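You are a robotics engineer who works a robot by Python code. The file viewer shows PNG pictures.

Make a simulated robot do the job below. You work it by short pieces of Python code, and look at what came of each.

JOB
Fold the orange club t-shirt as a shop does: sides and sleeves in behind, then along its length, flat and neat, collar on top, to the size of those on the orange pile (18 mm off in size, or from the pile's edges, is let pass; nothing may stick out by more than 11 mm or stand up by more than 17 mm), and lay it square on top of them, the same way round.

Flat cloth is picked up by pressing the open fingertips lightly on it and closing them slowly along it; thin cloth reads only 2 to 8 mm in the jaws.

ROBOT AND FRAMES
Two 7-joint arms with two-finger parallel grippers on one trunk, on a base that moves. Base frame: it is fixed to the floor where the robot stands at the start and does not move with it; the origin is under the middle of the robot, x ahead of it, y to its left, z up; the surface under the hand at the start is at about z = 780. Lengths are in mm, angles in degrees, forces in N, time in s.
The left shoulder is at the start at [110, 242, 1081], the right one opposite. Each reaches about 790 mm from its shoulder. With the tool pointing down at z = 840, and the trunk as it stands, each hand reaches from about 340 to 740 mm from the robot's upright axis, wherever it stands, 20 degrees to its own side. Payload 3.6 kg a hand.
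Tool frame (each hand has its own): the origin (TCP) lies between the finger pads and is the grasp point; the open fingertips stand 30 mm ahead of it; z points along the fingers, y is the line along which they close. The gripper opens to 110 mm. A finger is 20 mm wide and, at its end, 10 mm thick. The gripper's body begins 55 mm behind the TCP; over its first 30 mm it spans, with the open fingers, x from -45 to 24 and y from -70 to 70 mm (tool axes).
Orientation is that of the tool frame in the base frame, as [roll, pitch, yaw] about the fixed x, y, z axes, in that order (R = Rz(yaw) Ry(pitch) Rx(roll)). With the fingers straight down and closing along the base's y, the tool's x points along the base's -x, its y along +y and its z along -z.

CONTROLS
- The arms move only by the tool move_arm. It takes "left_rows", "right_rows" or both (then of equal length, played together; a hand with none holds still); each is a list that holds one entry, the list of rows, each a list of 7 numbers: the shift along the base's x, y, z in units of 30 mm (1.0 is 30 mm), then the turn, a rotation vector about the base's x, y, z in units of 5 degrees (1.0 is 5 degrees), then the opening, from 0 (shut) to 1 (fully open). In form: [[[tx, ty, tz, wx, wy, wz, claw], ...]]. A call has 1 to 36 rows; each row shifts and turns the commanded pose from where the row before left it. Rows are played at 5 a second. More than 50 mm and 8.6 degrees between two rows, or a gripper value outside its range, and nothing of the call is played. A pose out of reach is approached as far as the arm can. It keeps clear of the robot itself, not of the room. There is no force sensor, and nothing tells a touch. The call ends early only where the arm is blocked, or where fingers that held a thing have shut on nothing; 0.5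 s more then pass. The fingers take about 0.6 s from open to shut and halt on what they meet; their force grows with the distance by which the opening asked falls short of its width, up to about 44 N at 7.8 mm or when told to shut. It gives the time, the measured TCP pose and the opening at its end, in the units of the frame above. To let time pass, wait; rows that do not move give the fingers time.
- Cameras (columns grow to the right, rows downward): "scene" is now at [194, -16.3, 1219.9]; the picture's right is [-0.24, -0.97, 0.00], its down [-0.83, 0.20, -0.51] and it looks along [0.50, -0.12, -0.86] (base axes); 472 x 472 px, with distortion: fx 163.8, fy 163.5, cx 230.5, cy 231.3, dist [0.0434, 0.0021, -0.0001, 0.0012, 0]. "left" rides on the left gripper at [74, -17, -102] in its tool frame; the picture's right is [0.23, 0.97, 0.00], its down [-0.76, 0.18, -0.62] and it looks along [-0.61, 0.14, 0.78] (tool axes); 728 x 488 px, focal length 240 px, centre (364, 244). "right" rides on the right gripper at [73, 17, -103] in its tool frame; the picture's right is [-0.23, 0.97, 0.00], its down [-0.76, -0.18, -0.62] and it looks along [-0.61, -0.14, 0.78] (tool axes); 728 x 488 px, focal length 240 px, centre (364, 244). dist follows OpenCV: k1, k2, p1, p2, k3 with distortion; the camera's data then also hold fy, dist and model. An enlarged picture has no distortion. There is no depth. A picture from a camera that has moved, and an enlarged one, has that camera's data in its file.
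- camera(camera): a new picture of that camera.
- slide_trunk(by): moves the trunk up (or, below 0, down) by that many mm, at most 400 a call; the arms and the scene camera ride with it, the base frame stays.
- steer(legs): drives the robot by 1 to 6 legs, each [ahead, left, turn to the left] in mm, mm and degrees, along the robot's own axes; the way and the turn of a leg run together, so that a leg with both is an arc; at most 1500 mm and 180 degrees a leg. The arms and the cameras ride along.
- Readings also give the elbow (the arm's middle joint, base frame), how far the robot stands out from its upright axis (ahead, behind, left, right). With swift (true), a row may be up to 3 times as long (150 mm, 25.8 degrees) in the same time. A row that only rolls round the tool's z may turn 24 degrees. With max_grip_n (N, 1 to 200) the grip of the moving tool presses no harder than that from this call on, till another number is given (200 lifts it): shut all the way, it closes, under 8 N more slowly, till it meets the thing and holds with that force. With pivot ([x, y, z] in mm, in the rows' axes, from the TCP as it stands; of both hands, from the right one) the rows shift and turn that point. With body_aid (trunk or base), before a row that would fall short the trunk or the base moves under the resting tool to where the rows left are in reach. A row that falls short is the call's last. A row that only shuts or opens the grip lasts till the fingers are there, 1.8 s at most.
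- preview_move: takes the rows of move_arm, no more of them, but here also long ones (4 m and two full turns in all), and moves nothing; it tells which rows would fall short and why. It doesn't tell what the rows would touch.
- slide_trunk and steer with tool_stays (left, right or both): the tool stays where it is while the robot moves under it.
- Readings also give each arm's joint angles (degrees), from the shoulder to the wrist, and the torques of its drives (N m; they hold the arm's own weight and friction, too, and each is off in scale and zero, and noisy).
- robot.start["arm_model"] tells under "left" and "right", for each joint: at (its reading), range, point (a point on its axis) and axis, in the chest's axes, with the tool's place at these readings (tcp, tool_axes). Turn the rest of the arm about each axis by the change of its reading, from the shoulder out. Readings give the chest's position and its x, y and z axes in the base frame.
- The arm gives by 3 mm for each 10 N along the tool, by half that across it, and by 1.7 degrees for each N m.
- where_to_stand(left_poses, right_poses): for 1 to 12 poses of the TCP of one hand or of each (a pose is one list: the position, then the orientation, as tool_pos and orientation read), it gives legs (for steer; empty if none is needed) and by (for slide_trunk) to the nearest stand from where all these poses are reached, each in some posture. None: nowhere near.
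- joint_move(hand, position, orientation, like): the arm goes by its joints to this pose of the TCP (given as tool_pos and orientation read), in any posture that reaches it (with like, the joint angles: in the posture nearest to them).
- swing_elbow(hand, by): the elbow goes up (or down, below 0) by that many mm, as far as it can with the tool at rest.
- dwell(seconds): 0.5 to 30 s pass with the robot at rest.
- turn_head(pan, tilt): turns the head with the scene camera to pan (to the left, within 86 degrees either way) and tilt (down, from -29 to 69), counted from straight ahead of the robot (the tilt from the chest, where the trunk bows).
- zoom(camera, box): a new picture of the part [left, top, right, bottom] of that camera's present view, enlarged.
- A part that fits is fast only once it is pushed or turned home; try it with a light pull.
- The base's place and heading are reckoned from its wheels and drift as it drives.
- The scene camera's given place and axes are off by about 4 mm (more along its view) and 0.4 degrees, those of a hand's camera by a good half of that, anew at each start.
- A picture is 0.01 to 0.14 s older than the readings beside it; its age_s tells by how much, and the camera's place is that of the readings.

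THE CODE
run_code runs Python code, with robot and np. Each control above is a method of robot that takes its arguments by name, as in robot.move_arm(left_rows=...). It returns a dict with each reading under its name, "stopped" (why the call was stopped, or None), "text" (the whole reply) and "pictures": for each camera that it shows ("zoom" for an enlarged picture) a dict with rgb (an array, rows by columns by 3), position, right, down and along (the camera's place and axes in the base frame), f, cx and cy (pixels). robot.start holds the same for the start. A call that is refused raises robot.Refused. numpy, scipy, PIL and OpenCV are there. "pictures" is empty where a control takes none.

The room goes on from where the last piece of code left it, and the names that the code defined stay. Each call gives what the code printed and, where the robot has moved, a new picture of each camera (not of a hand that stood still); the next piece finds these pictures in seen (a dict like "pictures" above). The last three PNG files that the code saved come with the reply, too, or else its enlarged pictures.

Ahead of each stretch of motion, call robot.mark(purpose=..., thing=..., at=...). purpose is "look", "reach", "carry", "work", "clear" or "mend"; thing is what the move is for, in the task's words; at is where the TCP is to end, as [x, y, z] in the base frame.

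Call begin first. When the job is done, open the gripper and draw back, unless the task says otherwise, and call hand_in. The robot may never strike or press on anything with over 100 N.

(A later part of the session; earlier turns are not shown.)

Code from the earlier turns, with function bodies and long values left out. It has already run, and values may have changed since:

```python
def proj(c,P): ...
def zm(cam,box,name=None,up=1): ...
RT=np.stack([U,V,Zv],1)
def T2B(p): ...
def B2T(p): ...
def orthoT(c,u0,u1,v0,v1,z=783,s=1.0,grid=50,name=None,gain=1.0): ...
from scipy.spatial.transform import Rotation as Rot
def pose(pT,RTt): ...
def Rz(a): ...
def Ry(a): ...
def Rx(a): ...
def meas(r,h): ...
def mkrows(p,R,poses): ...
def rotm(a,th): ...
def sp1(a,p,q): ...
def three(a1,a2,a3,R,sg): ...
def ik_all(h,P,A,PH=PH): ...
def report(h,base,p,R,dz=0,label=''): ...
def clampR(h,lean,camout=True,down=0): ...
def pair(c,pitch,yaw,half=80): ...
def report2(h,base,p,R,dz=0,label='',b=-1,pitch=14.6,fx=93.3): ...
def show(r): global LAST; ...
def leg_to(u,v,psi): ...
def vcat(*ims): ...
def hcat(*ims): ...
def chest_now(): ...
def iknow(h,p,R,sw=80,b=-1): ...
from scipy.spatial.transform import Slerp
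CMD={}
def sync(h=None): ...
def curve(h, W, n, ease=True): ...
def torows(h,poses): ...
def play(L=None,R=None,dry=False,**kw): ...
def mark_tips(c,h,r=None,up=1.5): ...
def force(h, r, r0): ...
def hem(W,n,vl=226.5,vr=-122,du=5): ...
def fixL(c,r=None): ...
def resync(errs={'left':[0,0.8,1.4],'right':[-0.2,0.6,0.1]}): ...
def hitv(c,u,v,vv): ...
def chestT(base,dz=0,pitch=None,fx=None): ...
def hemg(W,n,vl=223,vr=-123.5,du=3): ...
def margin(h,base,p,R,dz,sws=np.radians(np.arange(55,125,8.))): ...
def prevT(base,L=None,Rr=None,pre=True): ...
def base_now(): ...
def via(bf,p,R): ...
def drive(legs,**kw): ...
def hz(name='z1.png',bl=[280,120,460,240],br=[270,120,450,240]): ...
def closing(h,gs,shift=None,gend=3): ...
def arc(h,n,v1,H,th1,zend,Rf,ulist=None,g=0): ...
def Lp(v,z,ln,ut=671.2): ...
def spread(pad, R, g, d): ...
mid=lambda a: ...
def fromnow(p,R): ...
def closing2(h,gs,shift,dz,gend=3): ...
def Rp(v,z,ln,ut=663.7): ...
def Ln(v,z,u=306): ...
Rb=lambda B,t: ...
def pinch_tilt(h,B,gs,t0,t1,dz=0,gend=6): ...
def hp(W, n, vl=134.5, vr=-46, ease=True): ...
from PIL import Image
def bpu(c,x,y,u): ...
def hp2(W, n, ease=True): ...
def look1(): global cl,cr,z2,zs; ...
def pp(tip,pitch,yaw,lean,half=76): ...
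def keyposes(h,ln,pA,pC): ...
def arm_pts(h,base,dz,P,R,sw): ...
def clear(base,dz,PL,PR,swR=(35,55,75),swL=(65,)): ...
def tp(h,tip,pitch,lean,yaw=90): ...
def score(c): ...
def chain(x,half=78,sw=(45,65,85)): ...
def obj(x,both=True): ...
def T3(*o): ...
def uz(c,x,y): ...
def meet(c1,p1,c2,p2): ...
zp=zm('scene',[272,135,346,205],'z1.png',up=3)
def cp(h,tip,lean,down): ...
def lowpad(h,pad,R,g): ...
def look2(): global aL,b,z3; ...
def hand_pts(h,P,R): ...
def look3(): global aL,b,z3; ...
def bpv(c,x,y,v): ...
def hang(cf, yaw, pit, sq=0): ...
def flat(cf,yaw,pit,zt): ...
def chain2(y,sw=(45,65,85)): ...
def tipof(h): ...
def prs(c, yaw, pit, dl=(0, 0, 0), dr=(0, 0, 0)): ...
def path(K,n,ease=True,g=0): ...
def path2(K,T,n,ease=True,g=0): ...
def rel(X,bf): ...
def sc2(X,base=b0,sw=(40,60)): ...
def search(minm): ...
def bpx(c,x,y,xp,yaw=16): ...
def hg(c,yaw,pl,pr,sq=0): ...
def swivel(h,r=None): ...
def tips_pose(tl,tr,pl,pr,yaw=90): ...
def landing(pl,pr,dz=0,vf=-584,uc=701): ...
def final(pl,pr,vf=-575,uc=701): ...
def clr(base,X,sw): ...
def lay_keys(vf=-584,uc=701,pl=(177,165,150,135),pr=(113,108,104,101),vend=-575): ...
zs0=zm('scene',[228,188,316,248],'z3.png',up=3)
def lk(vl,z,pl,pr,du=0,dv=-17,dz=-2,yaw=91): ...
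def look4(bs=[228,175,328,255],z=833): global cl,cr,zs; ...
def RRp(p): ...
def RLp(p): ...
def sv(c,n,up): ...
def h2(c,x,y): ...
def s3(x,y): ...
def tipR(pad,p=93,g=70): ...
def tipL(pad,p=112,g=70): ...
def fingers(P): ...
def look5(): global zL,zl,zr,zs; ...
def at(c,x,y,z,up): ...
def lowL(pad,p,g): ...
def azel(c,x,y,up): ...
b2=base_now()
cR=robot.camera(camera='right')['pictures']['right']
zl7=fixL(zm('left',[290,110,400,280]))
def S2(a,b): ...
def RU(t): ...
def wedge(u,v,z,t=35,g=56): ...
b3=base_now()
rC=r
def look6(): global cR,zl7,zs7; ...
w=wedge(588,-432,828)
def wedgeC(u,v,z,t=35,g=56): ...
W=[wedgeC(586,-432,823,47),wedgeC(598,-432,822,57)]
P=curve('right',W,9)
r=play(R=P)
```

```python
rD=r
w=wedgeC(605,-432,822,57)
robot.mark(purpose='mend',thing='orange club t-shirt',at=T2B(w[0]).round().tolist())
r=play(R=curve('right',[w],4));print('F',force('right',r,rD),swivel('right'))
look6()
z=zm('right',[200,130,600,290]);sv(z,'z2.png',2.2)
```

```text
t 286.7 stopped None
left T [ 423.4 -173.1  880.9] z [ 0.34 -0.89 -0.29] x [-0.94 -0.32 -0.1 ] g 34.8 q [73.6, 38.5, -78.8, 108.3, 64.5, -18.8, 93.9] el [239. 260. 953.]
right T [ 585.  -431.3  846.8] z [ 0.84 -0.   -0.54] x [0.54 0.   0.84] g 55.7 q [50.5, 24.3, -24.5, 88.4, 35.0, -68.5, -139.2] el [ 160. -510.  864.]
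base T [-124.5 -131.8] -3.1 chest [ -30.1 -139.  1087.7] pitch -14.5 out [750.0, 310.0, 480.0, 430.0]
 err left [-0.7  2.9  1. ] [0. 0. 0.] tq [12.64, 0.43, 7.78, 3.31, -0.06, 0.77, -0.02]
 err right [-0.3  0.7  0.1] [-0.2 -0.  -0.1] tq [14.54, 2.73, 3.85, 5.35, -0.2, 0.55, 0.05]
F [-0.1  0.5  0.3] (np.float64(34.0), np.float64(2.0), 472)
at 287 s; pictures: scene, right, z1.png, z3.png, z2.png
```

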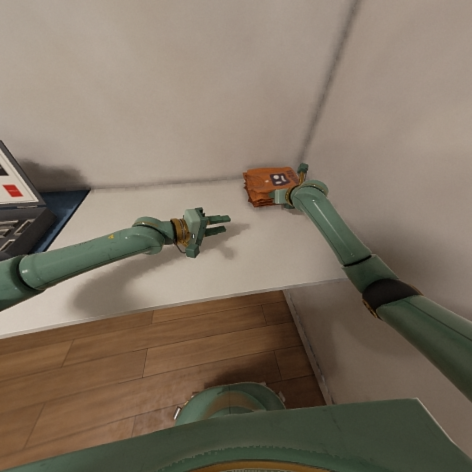

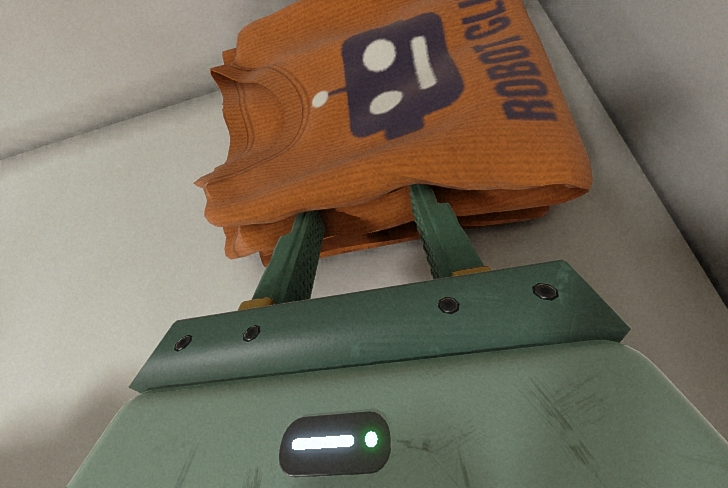

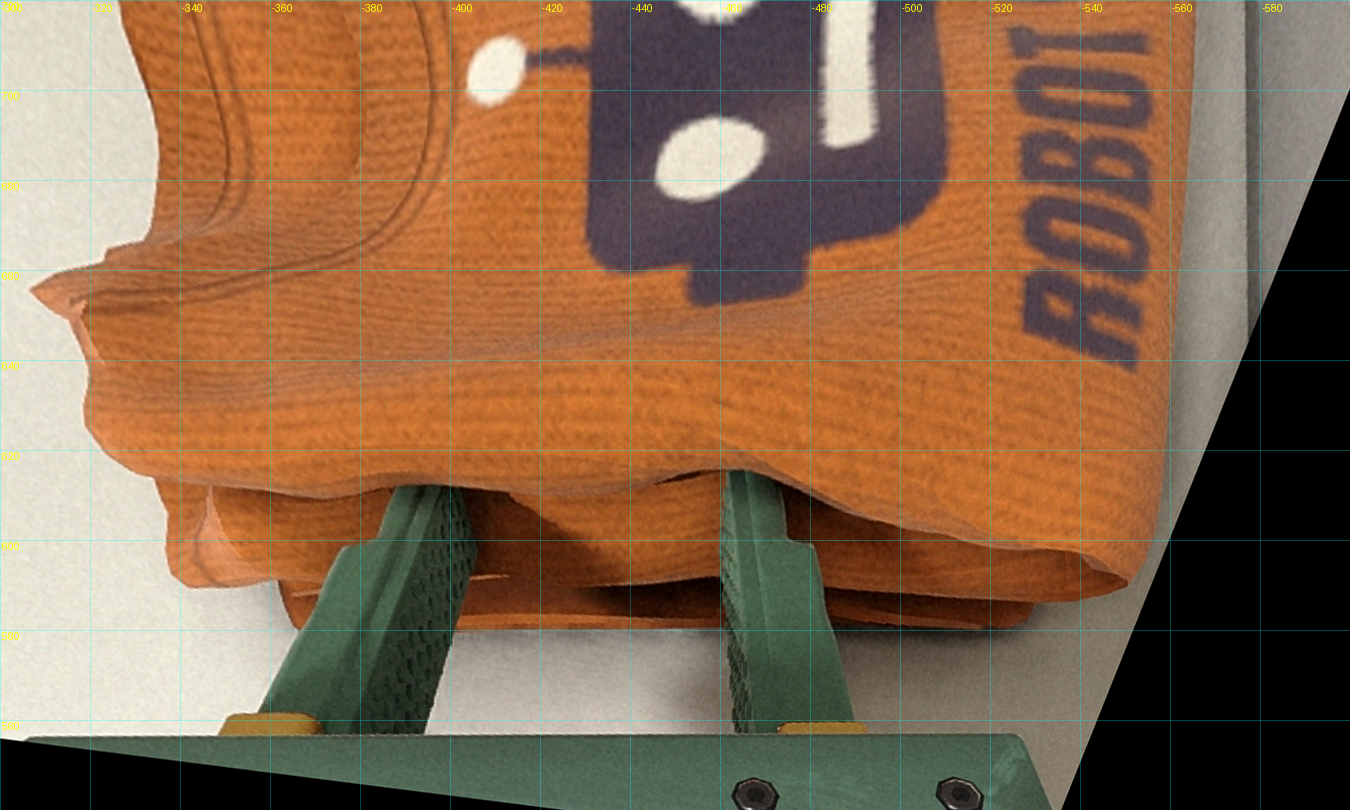

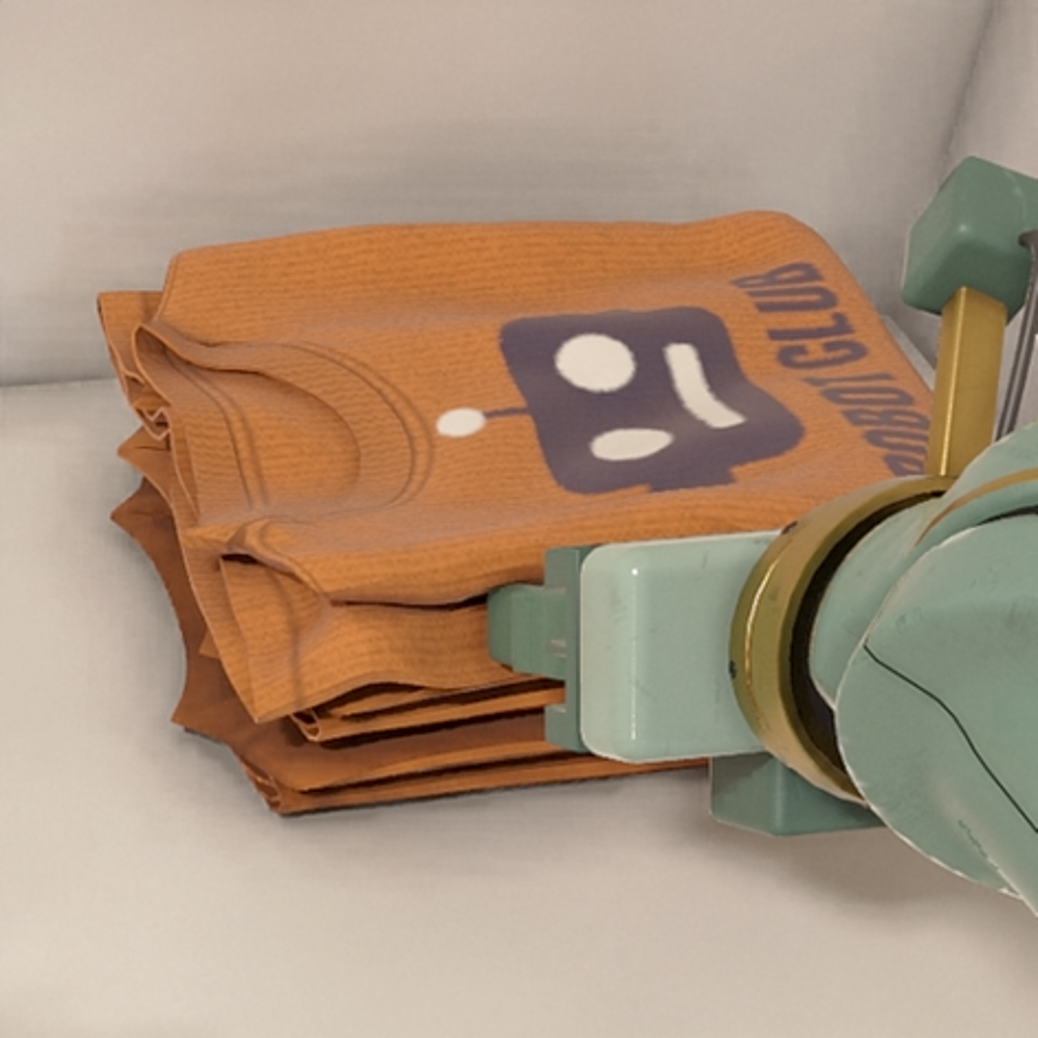

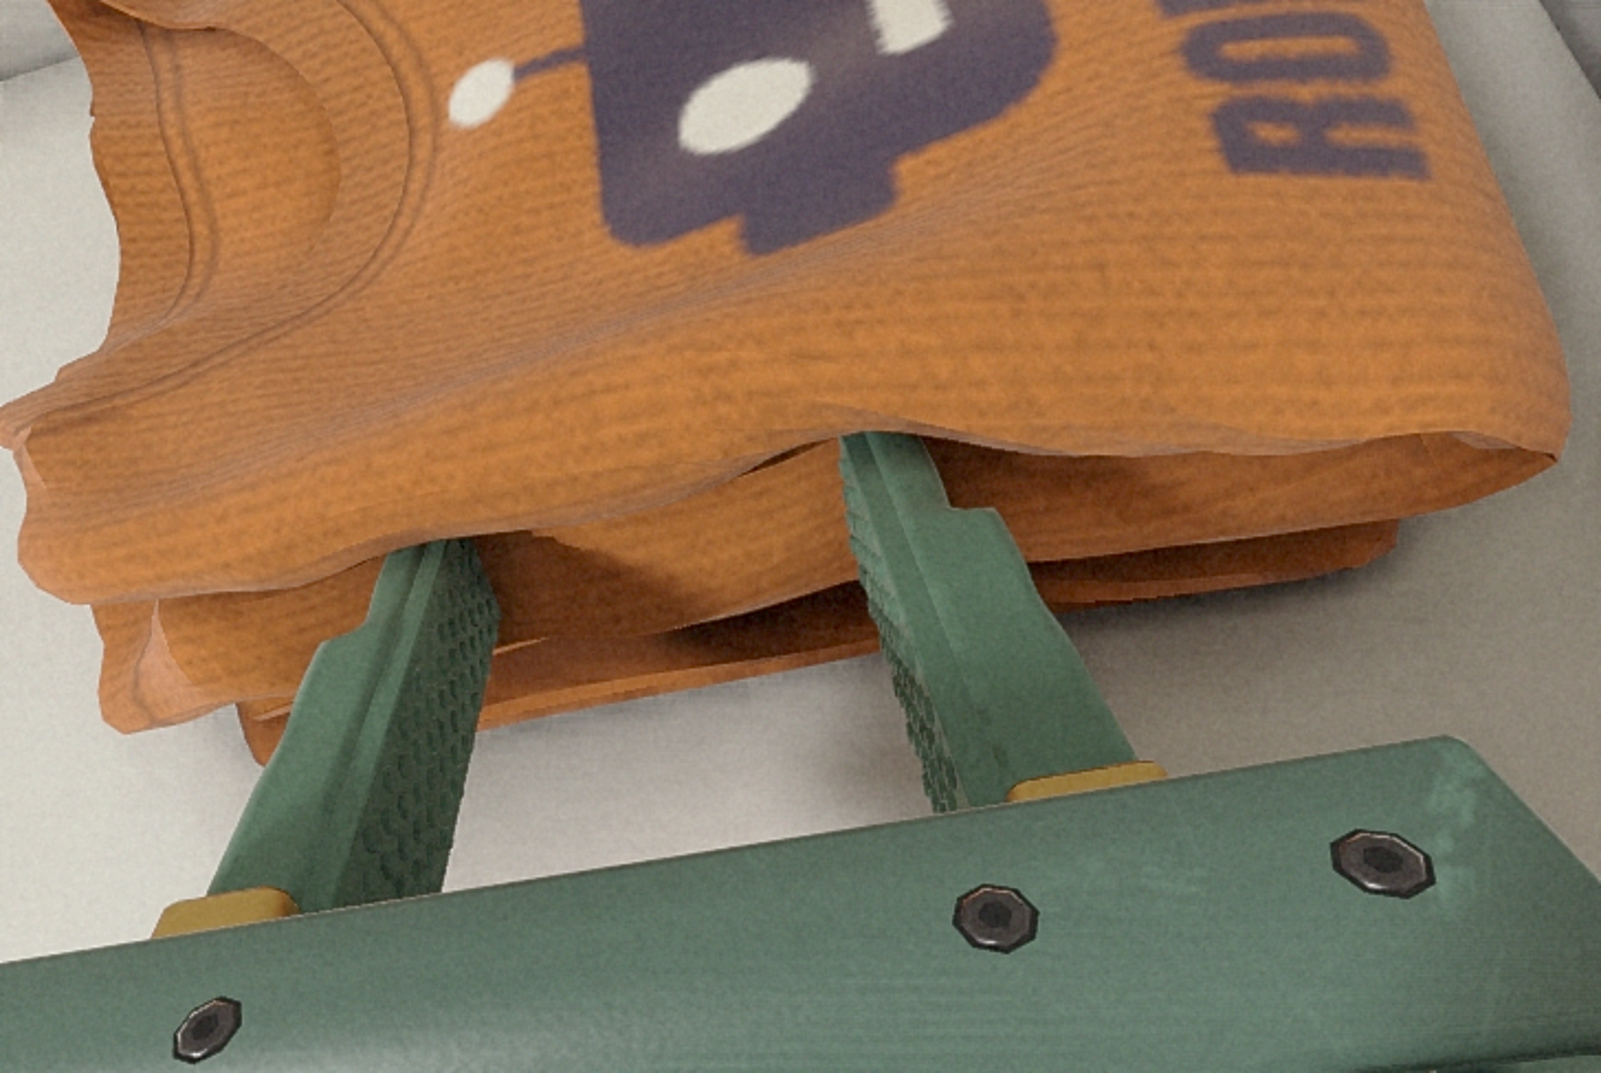

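```python
W=[wedgeC(605,-432,828,57)+(0.3,),wedgeC(590,-432,830,54)+(0.6,),wedgeC(566,-432,840,42)+(1,)]
robot.mark(purpose='clear',thing='orange club t-shirt',at=T2B(W[-1][0]).round().tolist())
r=play(R=curve('right',W,9));print('F',force('right',r,rD),swivel('right'))
look6();print(B2T(cR['position']))
```

```text
t 288.9 stopped None
left T [ 423.5 -173.2  880.8] z [ 0.34 -0.89 -0.29] x [-0.94 -0.32 -0.1 ] g 34.8 q [73.6, 38.5, -78.8, 108.4, 64.4, -18.8, 94.0] el [239. 260. 953.]
right T [ 553.2 -431.4  868.7] z [ 0.67  0.   -0.74] x [0.74 0.   0.67] g 55.7 q [55.3, 24.0, -22.1, 92.3, 53.7, -97.7, -131.8] el [ 179. -511.  881.]
base T [-124.5 -131.8] -3.1 chest [ -29.7 -139.1 1087.4] pitch -14.6 out [720.0, 310.0, 480.0, 430.0]
 err left [-0.6  2.8  0.9] [0. 0. 0.] tq [12.96, 0.78, 7.79, 3.46, -0.02, 0.71, -0.01]
 err right [-0.1  0.6 -0.3] [-0.1 -0.   0.2] tq [15.0, 3.32, 3.94, 5.4, -0.18, 0.44, 0.06]
F [ 1.8  0.8 -0.6] (np.float64(32.0), np.float64(3.0), 459)
[ 538.56918854 -448.34615996  992.7       ]
at 289 s; pictures: scene, right, z1.png, z2.png, z3.png
```

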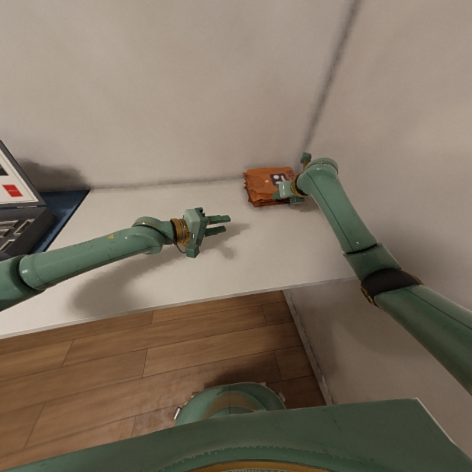

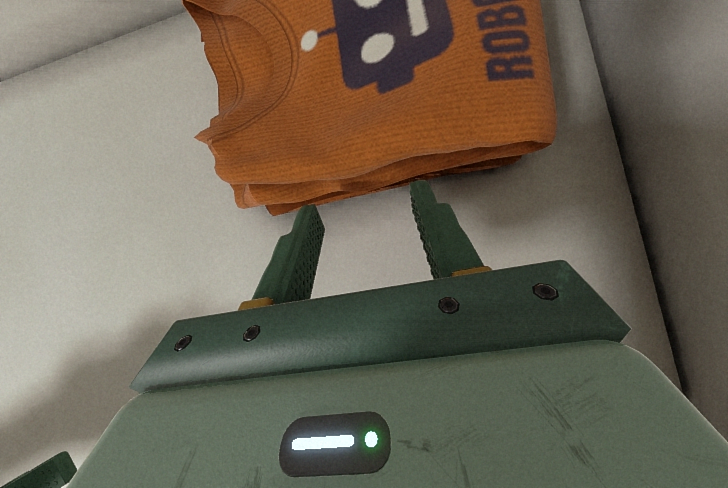

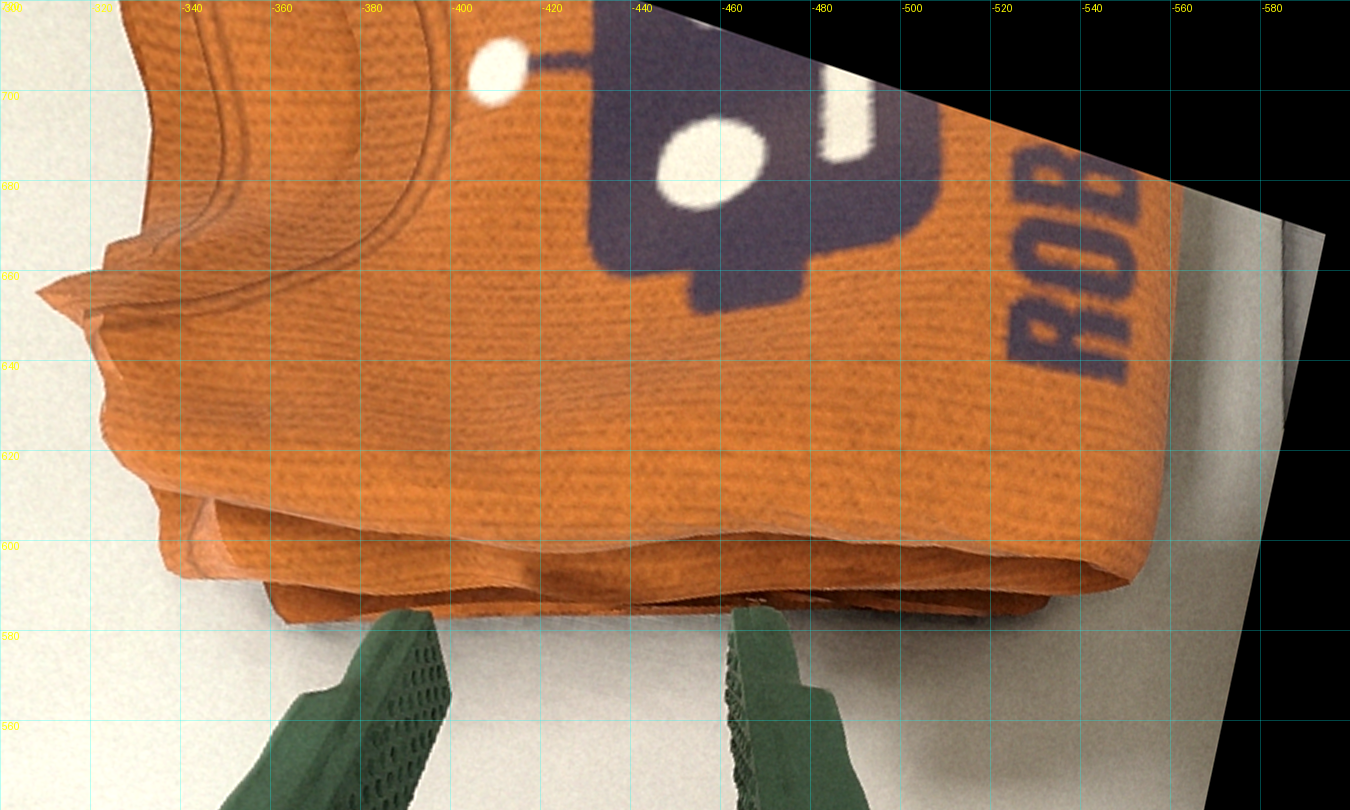

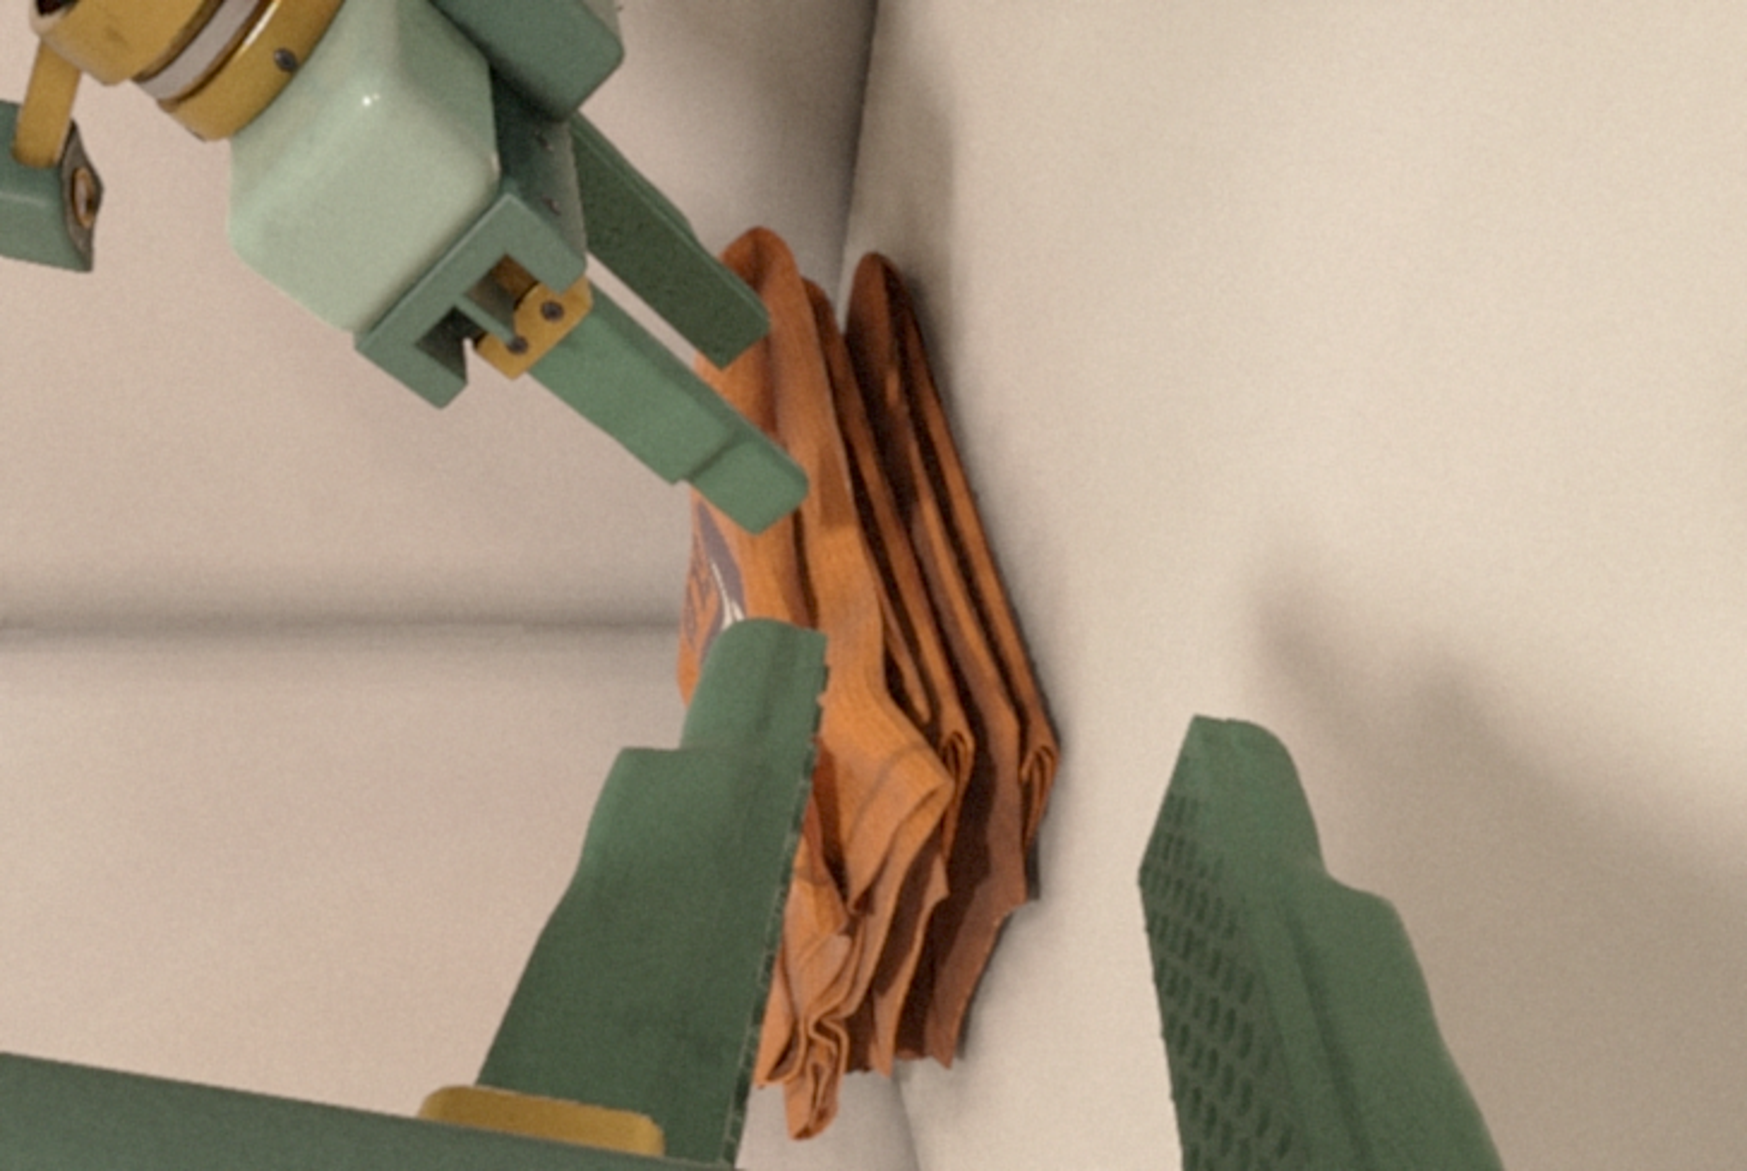

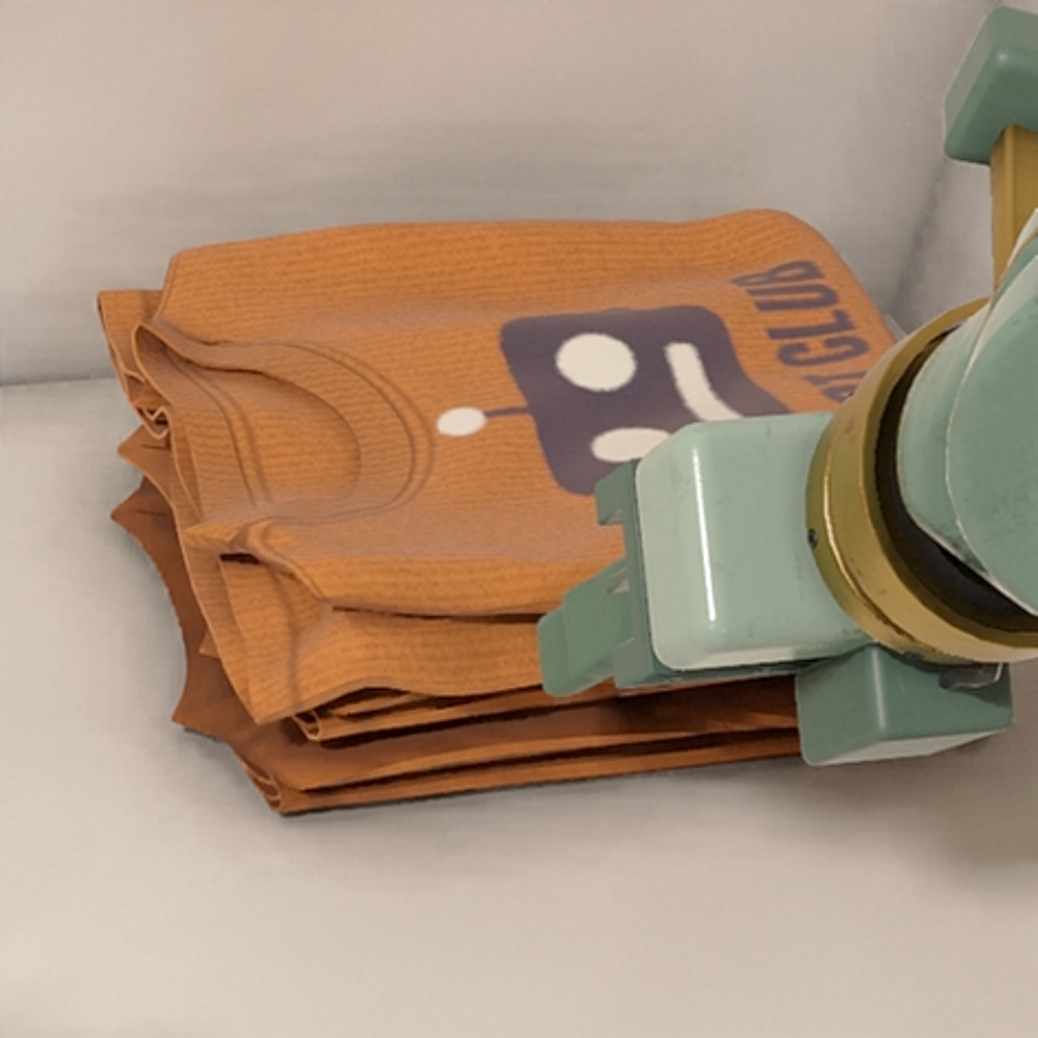

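```python
L=[]
for k,v in list(globals().items()):
    if isinstance(v,dict) and 'rgb' in v and 'position' in v:
        P=np.array([[600,-340,815],[790,-340,815],[600,-565,815],[790,-565,815.]])@RT.T
        q=proj(v,P);H,Wd=v['rgb'].shape[:2]
        d=((P-np.array(v['position']))@np.array(v['along']))
        ins=((q[:,0]>0)&(q[:,0]<Wd)&(q[:,1]>0)&(q[:,1]<H)&(d>0)).sum()
        if ins>=3: print(k,ins,B2T(v['position']).round(),round(v['f']));L.append(k)
sv(zp,'z1.png',2.5);sv(zs0,'z2.png',2)
```

```text
z3 4 [ 258. -237. 1234.] 602
Z2 4 [ 191.   38. 1220.] 662
Z3 4 [ 320. -125. 1196.] 900
sc 4 [ 191.   38. 1220.] 164
rc 4 [ 320. -125. 1196.] 240
y2 4 [ -97.  115. 1336.] 1116
y2c 4 [ -98.  111. 1336.] 1116
ys0 4 [ -98.  115. 1338.] 267
y3 4 [ 185.  113. 1235.] 784
cl 3 [ 521. -237.  949.] 240
cr 4 [ 784. -358.  992.] 240
zs 3 [ 257. -237. 1234.] 1217
aL 4 [140. 238. 776.] 585
zp 4 [ -84.   40. 1234.] 1073
c0 4 [ 191.   38. 1220.] 164
zs0 4 [ 258. -237. 1234.] 891
zl2 4 [ 498. -193.  921.] 434
zold 3 [ 257. -237. 1235.] 1001
znew 4 [  85. -206. 1235.] 1115
zl7 4 [ 325. -108.  921.] 585
zs7 3 [  85. -154. 1235.] 1116
zsA 3 [  85. -154. 1235.] 1116
at 289 s; pictures: z1.png, z2.png
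```

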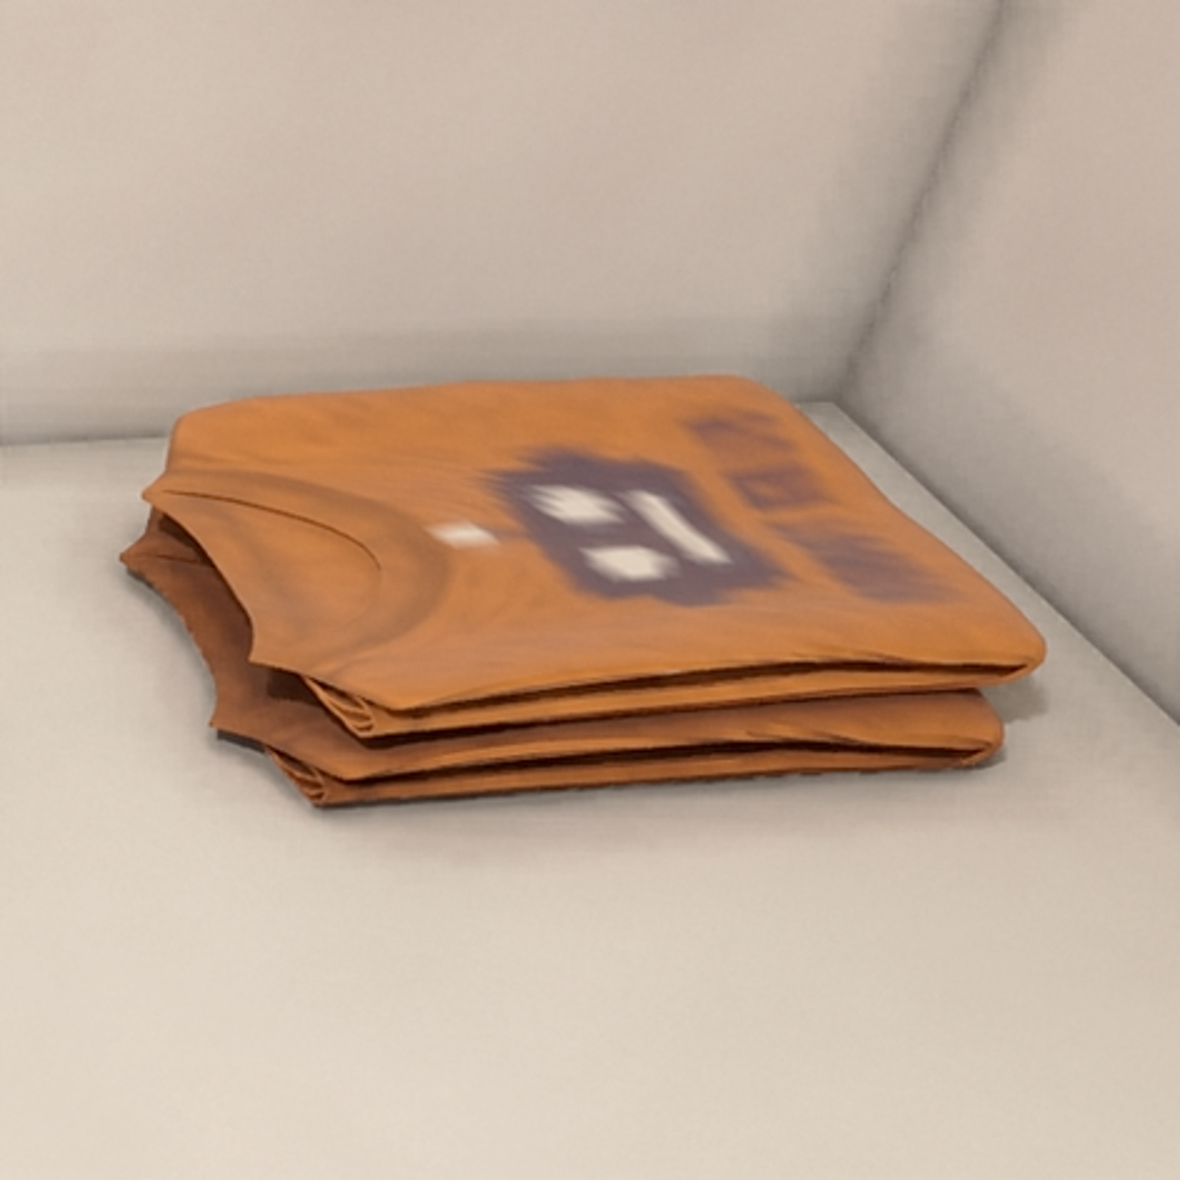

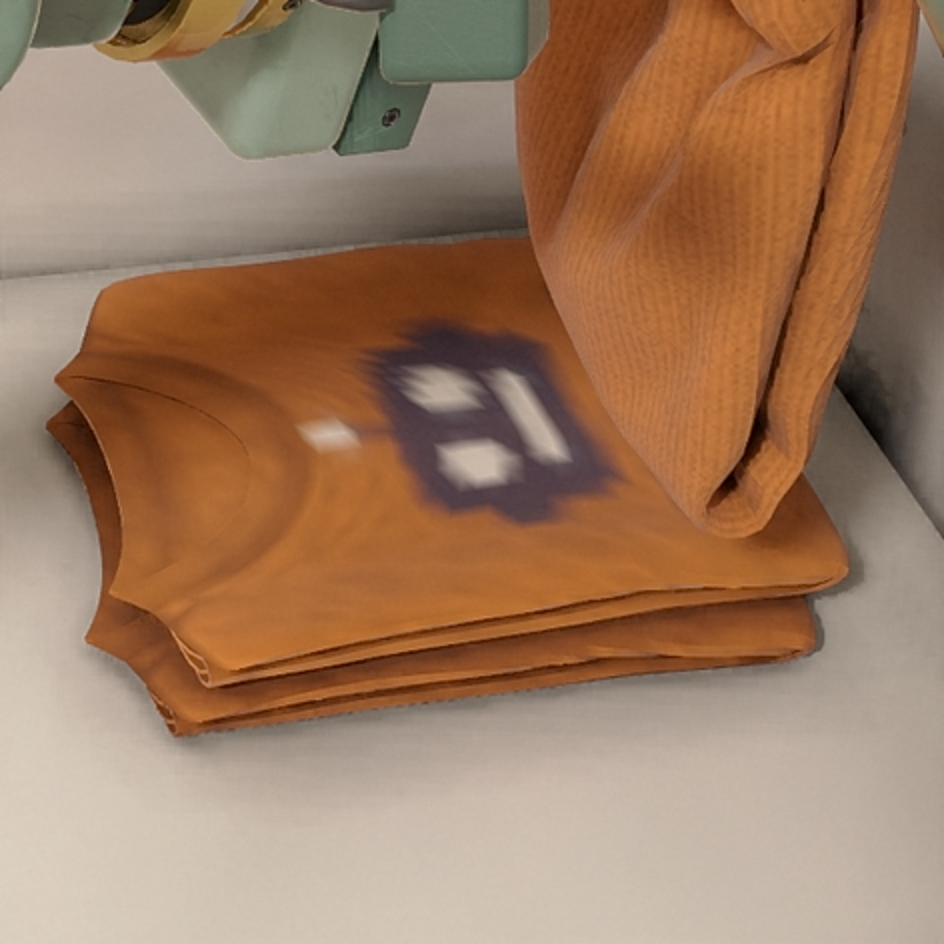

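```python
for n,a,b in [('near tip',(250,661),(110,594)),('far tip',(141,494),(54,379)),('near shoulder',(392,712),(224,672)),('far shoulder',(180,420),(101,292)),('hem corner',(358,738),(209,687)),('fold near',(1045,655),(848,573)),('antenna',(468,534),(330,435)),('b near tip',(209,724),(85,639)),('b far tip',(119,557),(46,426)),('b hem',(316,806),(177,737))]:
    print(n,T3((zp,a[0]/2.5,a[1]/2.5),(zs0,b[0]/2,b[1]/2)),[at(zs0,*b,z,2)[:2].tolist() for z in (806,811)])
A=orthoT(zs0,570,830,-600,-300,z=811,s=3,grid=20,gain=1.3);B=orthoT(zp,570,830,-600,-300,z=811,s=3,grid=20,gain=1.3)
im=Image.new('RGB',(1800,780));im.paste(A,(0,0));im.paste(B,(900,0));im.save('z1.png')
```

```text
near tip (array([ 641.2, -328.7,  806.7]), array([0.1, 0.1])) [[641.7, -328.9], [637.3, -327.8]]
far tip (array([ 749.3, -329.1,  807. ]), array([0.3, 0.3])) [[750.2, -329.5], [744.4, -328.4]]
near shoulder (array([ 598.2, -355.7,  812.4]), array([0.2, 0.2])) [[603.2, -357.7], [599.2, -356.3]]
far shoulder (array([ 789.5, -354.5,  812.5]), array([0.1, 0.1])) [[797.6, -356.3], [791.3, -355.0]]
hem corner (array([ 604. , -352.3,  799.9]), array([1.4, 1.4])) [[598.0, -351.6], [594.0, -350.3]]
fold near (array([ 604.7, -564.5,  813.8]), array([0.5, 0.5])) [[610.9, -571.0], [606.8, -567.1]]
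antenna (array([ 692.9, -416.5,  816.6]), array([0.2, 0.2])) [[704.2, -421.0], [698.9, -418.8]]
b near tip (array([ 641.3, -320.9,  785.7]), array([0.1, 0.1])) [[623.9, -317.2], [619.6, -316.3]]
b far tip (array([ 748.2, -326.1,  785.5]), array([0.4, 0.4])) [[725.4, -322.2], [720.0, -321.2]]
b hem (array([ 600.8, -343.1,  779.7]), array([0.8, 0.8])) [[580.4, -337.4], [576.6, -336.3]]
at 289 s; pictures: z1.png
```

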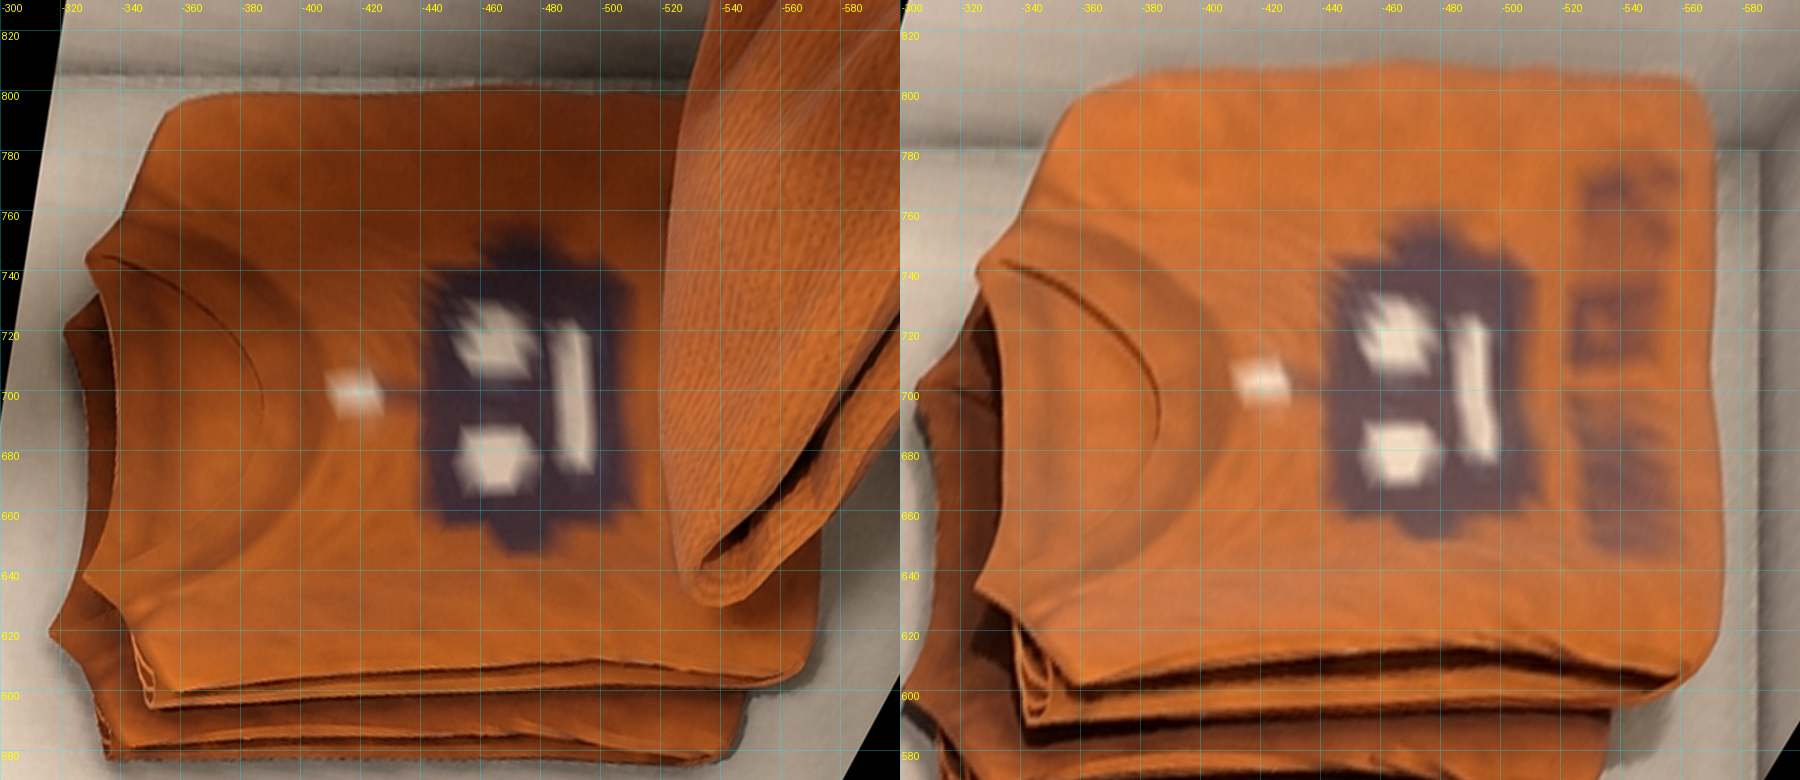

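```python
def RF(yaw,tilt,s):
    # fingers point +u, turned to the right by yaw, tilted down; jaws close vertically; s=+1: camera on the hand's left
    z=Rz(-yaw)@np.array([np.cos(np.radians(tilt)),0,-np.sin(np.radians(tilt))]);x=Rz(-yaw)@np.array([0,s,0.]);return np.column_stack([x,np.cross(z,x),z])
def flat(pad,yaw,tilt,s,g=30):
    R=RF(yaw,tilt,s);return (spread(np.array(pad,float),R,g,[0,0,1]),R,g/110)
print(CMD['left'][1].round(2))
print([ (j['range']) for j in robot.start['arm_model']['right']['joints']] if 'joints' in robot.start['arm_model']['right'] else robot.start['arm_model']['right'].keys())
for s in (1,-1):
  for yaw in (10,25):
    for v in (-390,-460,-540):
        f=flat((610,v,835),yaw,24,s)
        c=clr(b3,{'left':CMD['left'][:2],'right':f[:2]},(20,35,50))
        print('R',s,yaw,v,None if c is None else (c[0].round().tolist(),round(c[2])))
Rh=(np.array([520,-480,990.]),RU(50))
for yaw in (25,40):
    for v in (-390,-460,-540):
        f=flat((625,v,835),yaw,24,-1)
        c=clear(b3,0,f[:2],Rh,(40,),(70,))
        print('L',yaw,v,None if c is None else (c[0].round().tolist(),round(c[1]),round(c[3])))
```

```text
[[-0.94 -0.01  0.34]
 [-0.32  0.31 -0.89]
 [-0.1  -0.95 -0.29]]
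dict_keys(['at', 'range', 'point', 'axis', 'slides', 'tcp', 'tool_axes'])
R 1 10 -390 ([[104.0, 145.0, 225.0, 31.0], [104.0, 100.0, 225.0, 22.0], [104.0, 62.0, 225.0, 9.0]], 467)
R 1 10 -460 ([[161.0, 103.0, 225.0, 39.0], [161.0, 59.0, 225.0, 28.0], [161.0, 22.0, 225.0, 14.0]], 469)
R 1 10 -540 ([[234.0, 54.0, 225.0, 47.0], [234.0, 20.0, 225.0, 37.0], [234.0, -12.0, 225.0, 23.0]], 483)
R 1 25 -390 ([[67.0, 178.0, 225.0, 16.0], [67.0, 136.0, 225.0, 4.0], [67.0, 100.0, 225.0, -8.0]], 486)
R 1 25 -460 ([[131.0, 134.0, 225.0, 21.0], [131.0, 92.0, 225.0, 9.0], [131.0, 56.0, 225.0, -4.0]], 481)
R 1 25 -540 ([[207.0, 77.0, 225.0, 28.0], [207.0, 48.0, 225.0, 15.0], [207.0, 15.0, 225.0, 2.0]], 487)
R -1 10 -390 ([[111.0, 145.0, 225.0, 31.0], [111.0, 100.0, 225.0, 41.0], [111.0, 62.0, 225.0, 49.0]], 467)
R -1 10 -460 ([[177.0, 94.0, 225.0, 39.0], [177.0, 59.0, 225.0, 48.0], [177.0, 22.0, 225.0, 57.0]], 469)
R -1 10 -540 ([[255.0, 14.0, 225.0, 47.0], [255.0, 14.0, 225.0, 56.0], [255.0, -12.0, 225.0, 65.0]], 483)
R -1 25 -390 ([[67.0, 178.0, 225.0, 25.0], [67.0, 136.0, 225.0, 34.0], [67.0, 100.0, 225.0, 41.0]], 486)
R -1 25 -460 ([[131.0, 130.0, 225.0, 33.0], [131.0, 92.0, 225.0, 42.0], [131.0, 56.0, 225.0, 50.0]], 481)
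R -1 25 -540 ([[207.0, 50.0, 225.0, 41.0], [207.0, 48.0, 225.0, 51.0], [207.0, 15.0, 225.0, 59.0]], 487)
L 25 -390 None
L 25 -460 None
L 25 -540 None
L 40 -390 None
L 40 -460 None
L 40 -540 None
at 289 s; pictures: none, as the robot has not moved
```

```python
f=flat((574,-425,834),15,24,-1,44)
Rm=Slerp([0,1],Rot.from_matrix([CMD['right'][1],f[1]]))(0.55).as_matrix()
W=[(np.array([535,-426,878.]),Rm,0.45,0.55),f+(1,)]
P=curve('right',W,16)
for q in P[::3]: print(clr(b3,{'left':CMD['left'][:2],'right':q[:2]},(35,))[0].round().tolist(),fingers(q))
robot.mark(purpose='mend',thing='orange club t-shirt',at=T2B(f[0]).round().tolist())
r=play(R=P);rE=r;print(swivel('right'))
def look7():
    global cR,zl7,zs7
    cR=zm('right',[220,20,520,300]);sv(cR,'z1.png',2)
    zl7=fixL(zm('left',[300,100,390,240]));sv(zl7,'z2.png',2.4)
    zs7=zm('scene',[236,160,306,215]);sv(zs7,'z3.png',2.2)
look7()
```

```text
[[171.0, 49.0, 266.0, 44.0]] [([572.0, -465.0, 847.0], np.float64(840.0)), ([573.0, -399.0, 848.0], np.float64(841.2))]
[[171.0, 42.0, 276.0, 52.0]] [([557.0, -459.0, 847.0], np.float64(838.3)), ([571.0, -400.0, 863.0], np.float64(855.1))]
[[175.0, 42.0, 280.0, 52.0]] [([548.0, -451.0, 844.0], np.float64(835.2)), ([572.0, -405.0, 877.0], np.float64(867.8))]
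[[168.0, 50.0, 279.0, 50.0]] [([548.0, -440.0, 841.0], np.float64(832.4)), ([576.0, -414.0, 884.0], np.float64(876.3))]
[[154.0, 66.0, 268.0, 47.0]] [([560.0, -430.0, 834.0], np.float64(828.0)), ([585.0, -424.0, 883.0], np.float64(877.2))]
[[135.0, 79.0, 258.0, 45.0]] [([572.0, -424.0, 829.0], np.float64(824.9)), ([593.0, -430.0, 879.0], np.float64(874.2))]
t 292.5 stopped None
left T [ 423.6 -173.1  880.7] z [ 0.34 -0.89 -0.29] x [-0.94 -0.32 -0.1 ] g 34.8 q [73.6, 38.5, -78.9, 108.3, 64.5, -18.7, 93.8] el [239. 260. 954.]
right T [ 556.  -420.1  865.8] z [ 0.88 -0.24 -0.4 ] x [-0.26 -0.97  0.  ] g 45.6 q [38.6, -6.1, 0.3, 98.7, 0.1, -67.4, -61.1] el [ 130. -357.  812.]
base T [-124.5 -131.8] -3.1 chest [ -29.9 -139.  1087.9] pitch -14.5 out [730.0, 310.0, 480.0, 330.0]
 err left [-0.5  2.9  0.8] [0. 0. 0.] tq [13.0, 0.54, 7.92, 3.3, -0.02, 0.72, -0.01]
 err right [-0.2  0.2 -0.5] [-0.1 -0.2 -0.2] tq [12.85, -0.91, -0.94, 6.71, -0.21, 0.76, 0.04]
(np.float64(-4.0), np.float64(1.0), 436)
at 293 s; pictures: scene, right, z1.png, z2.png, z3.png
```

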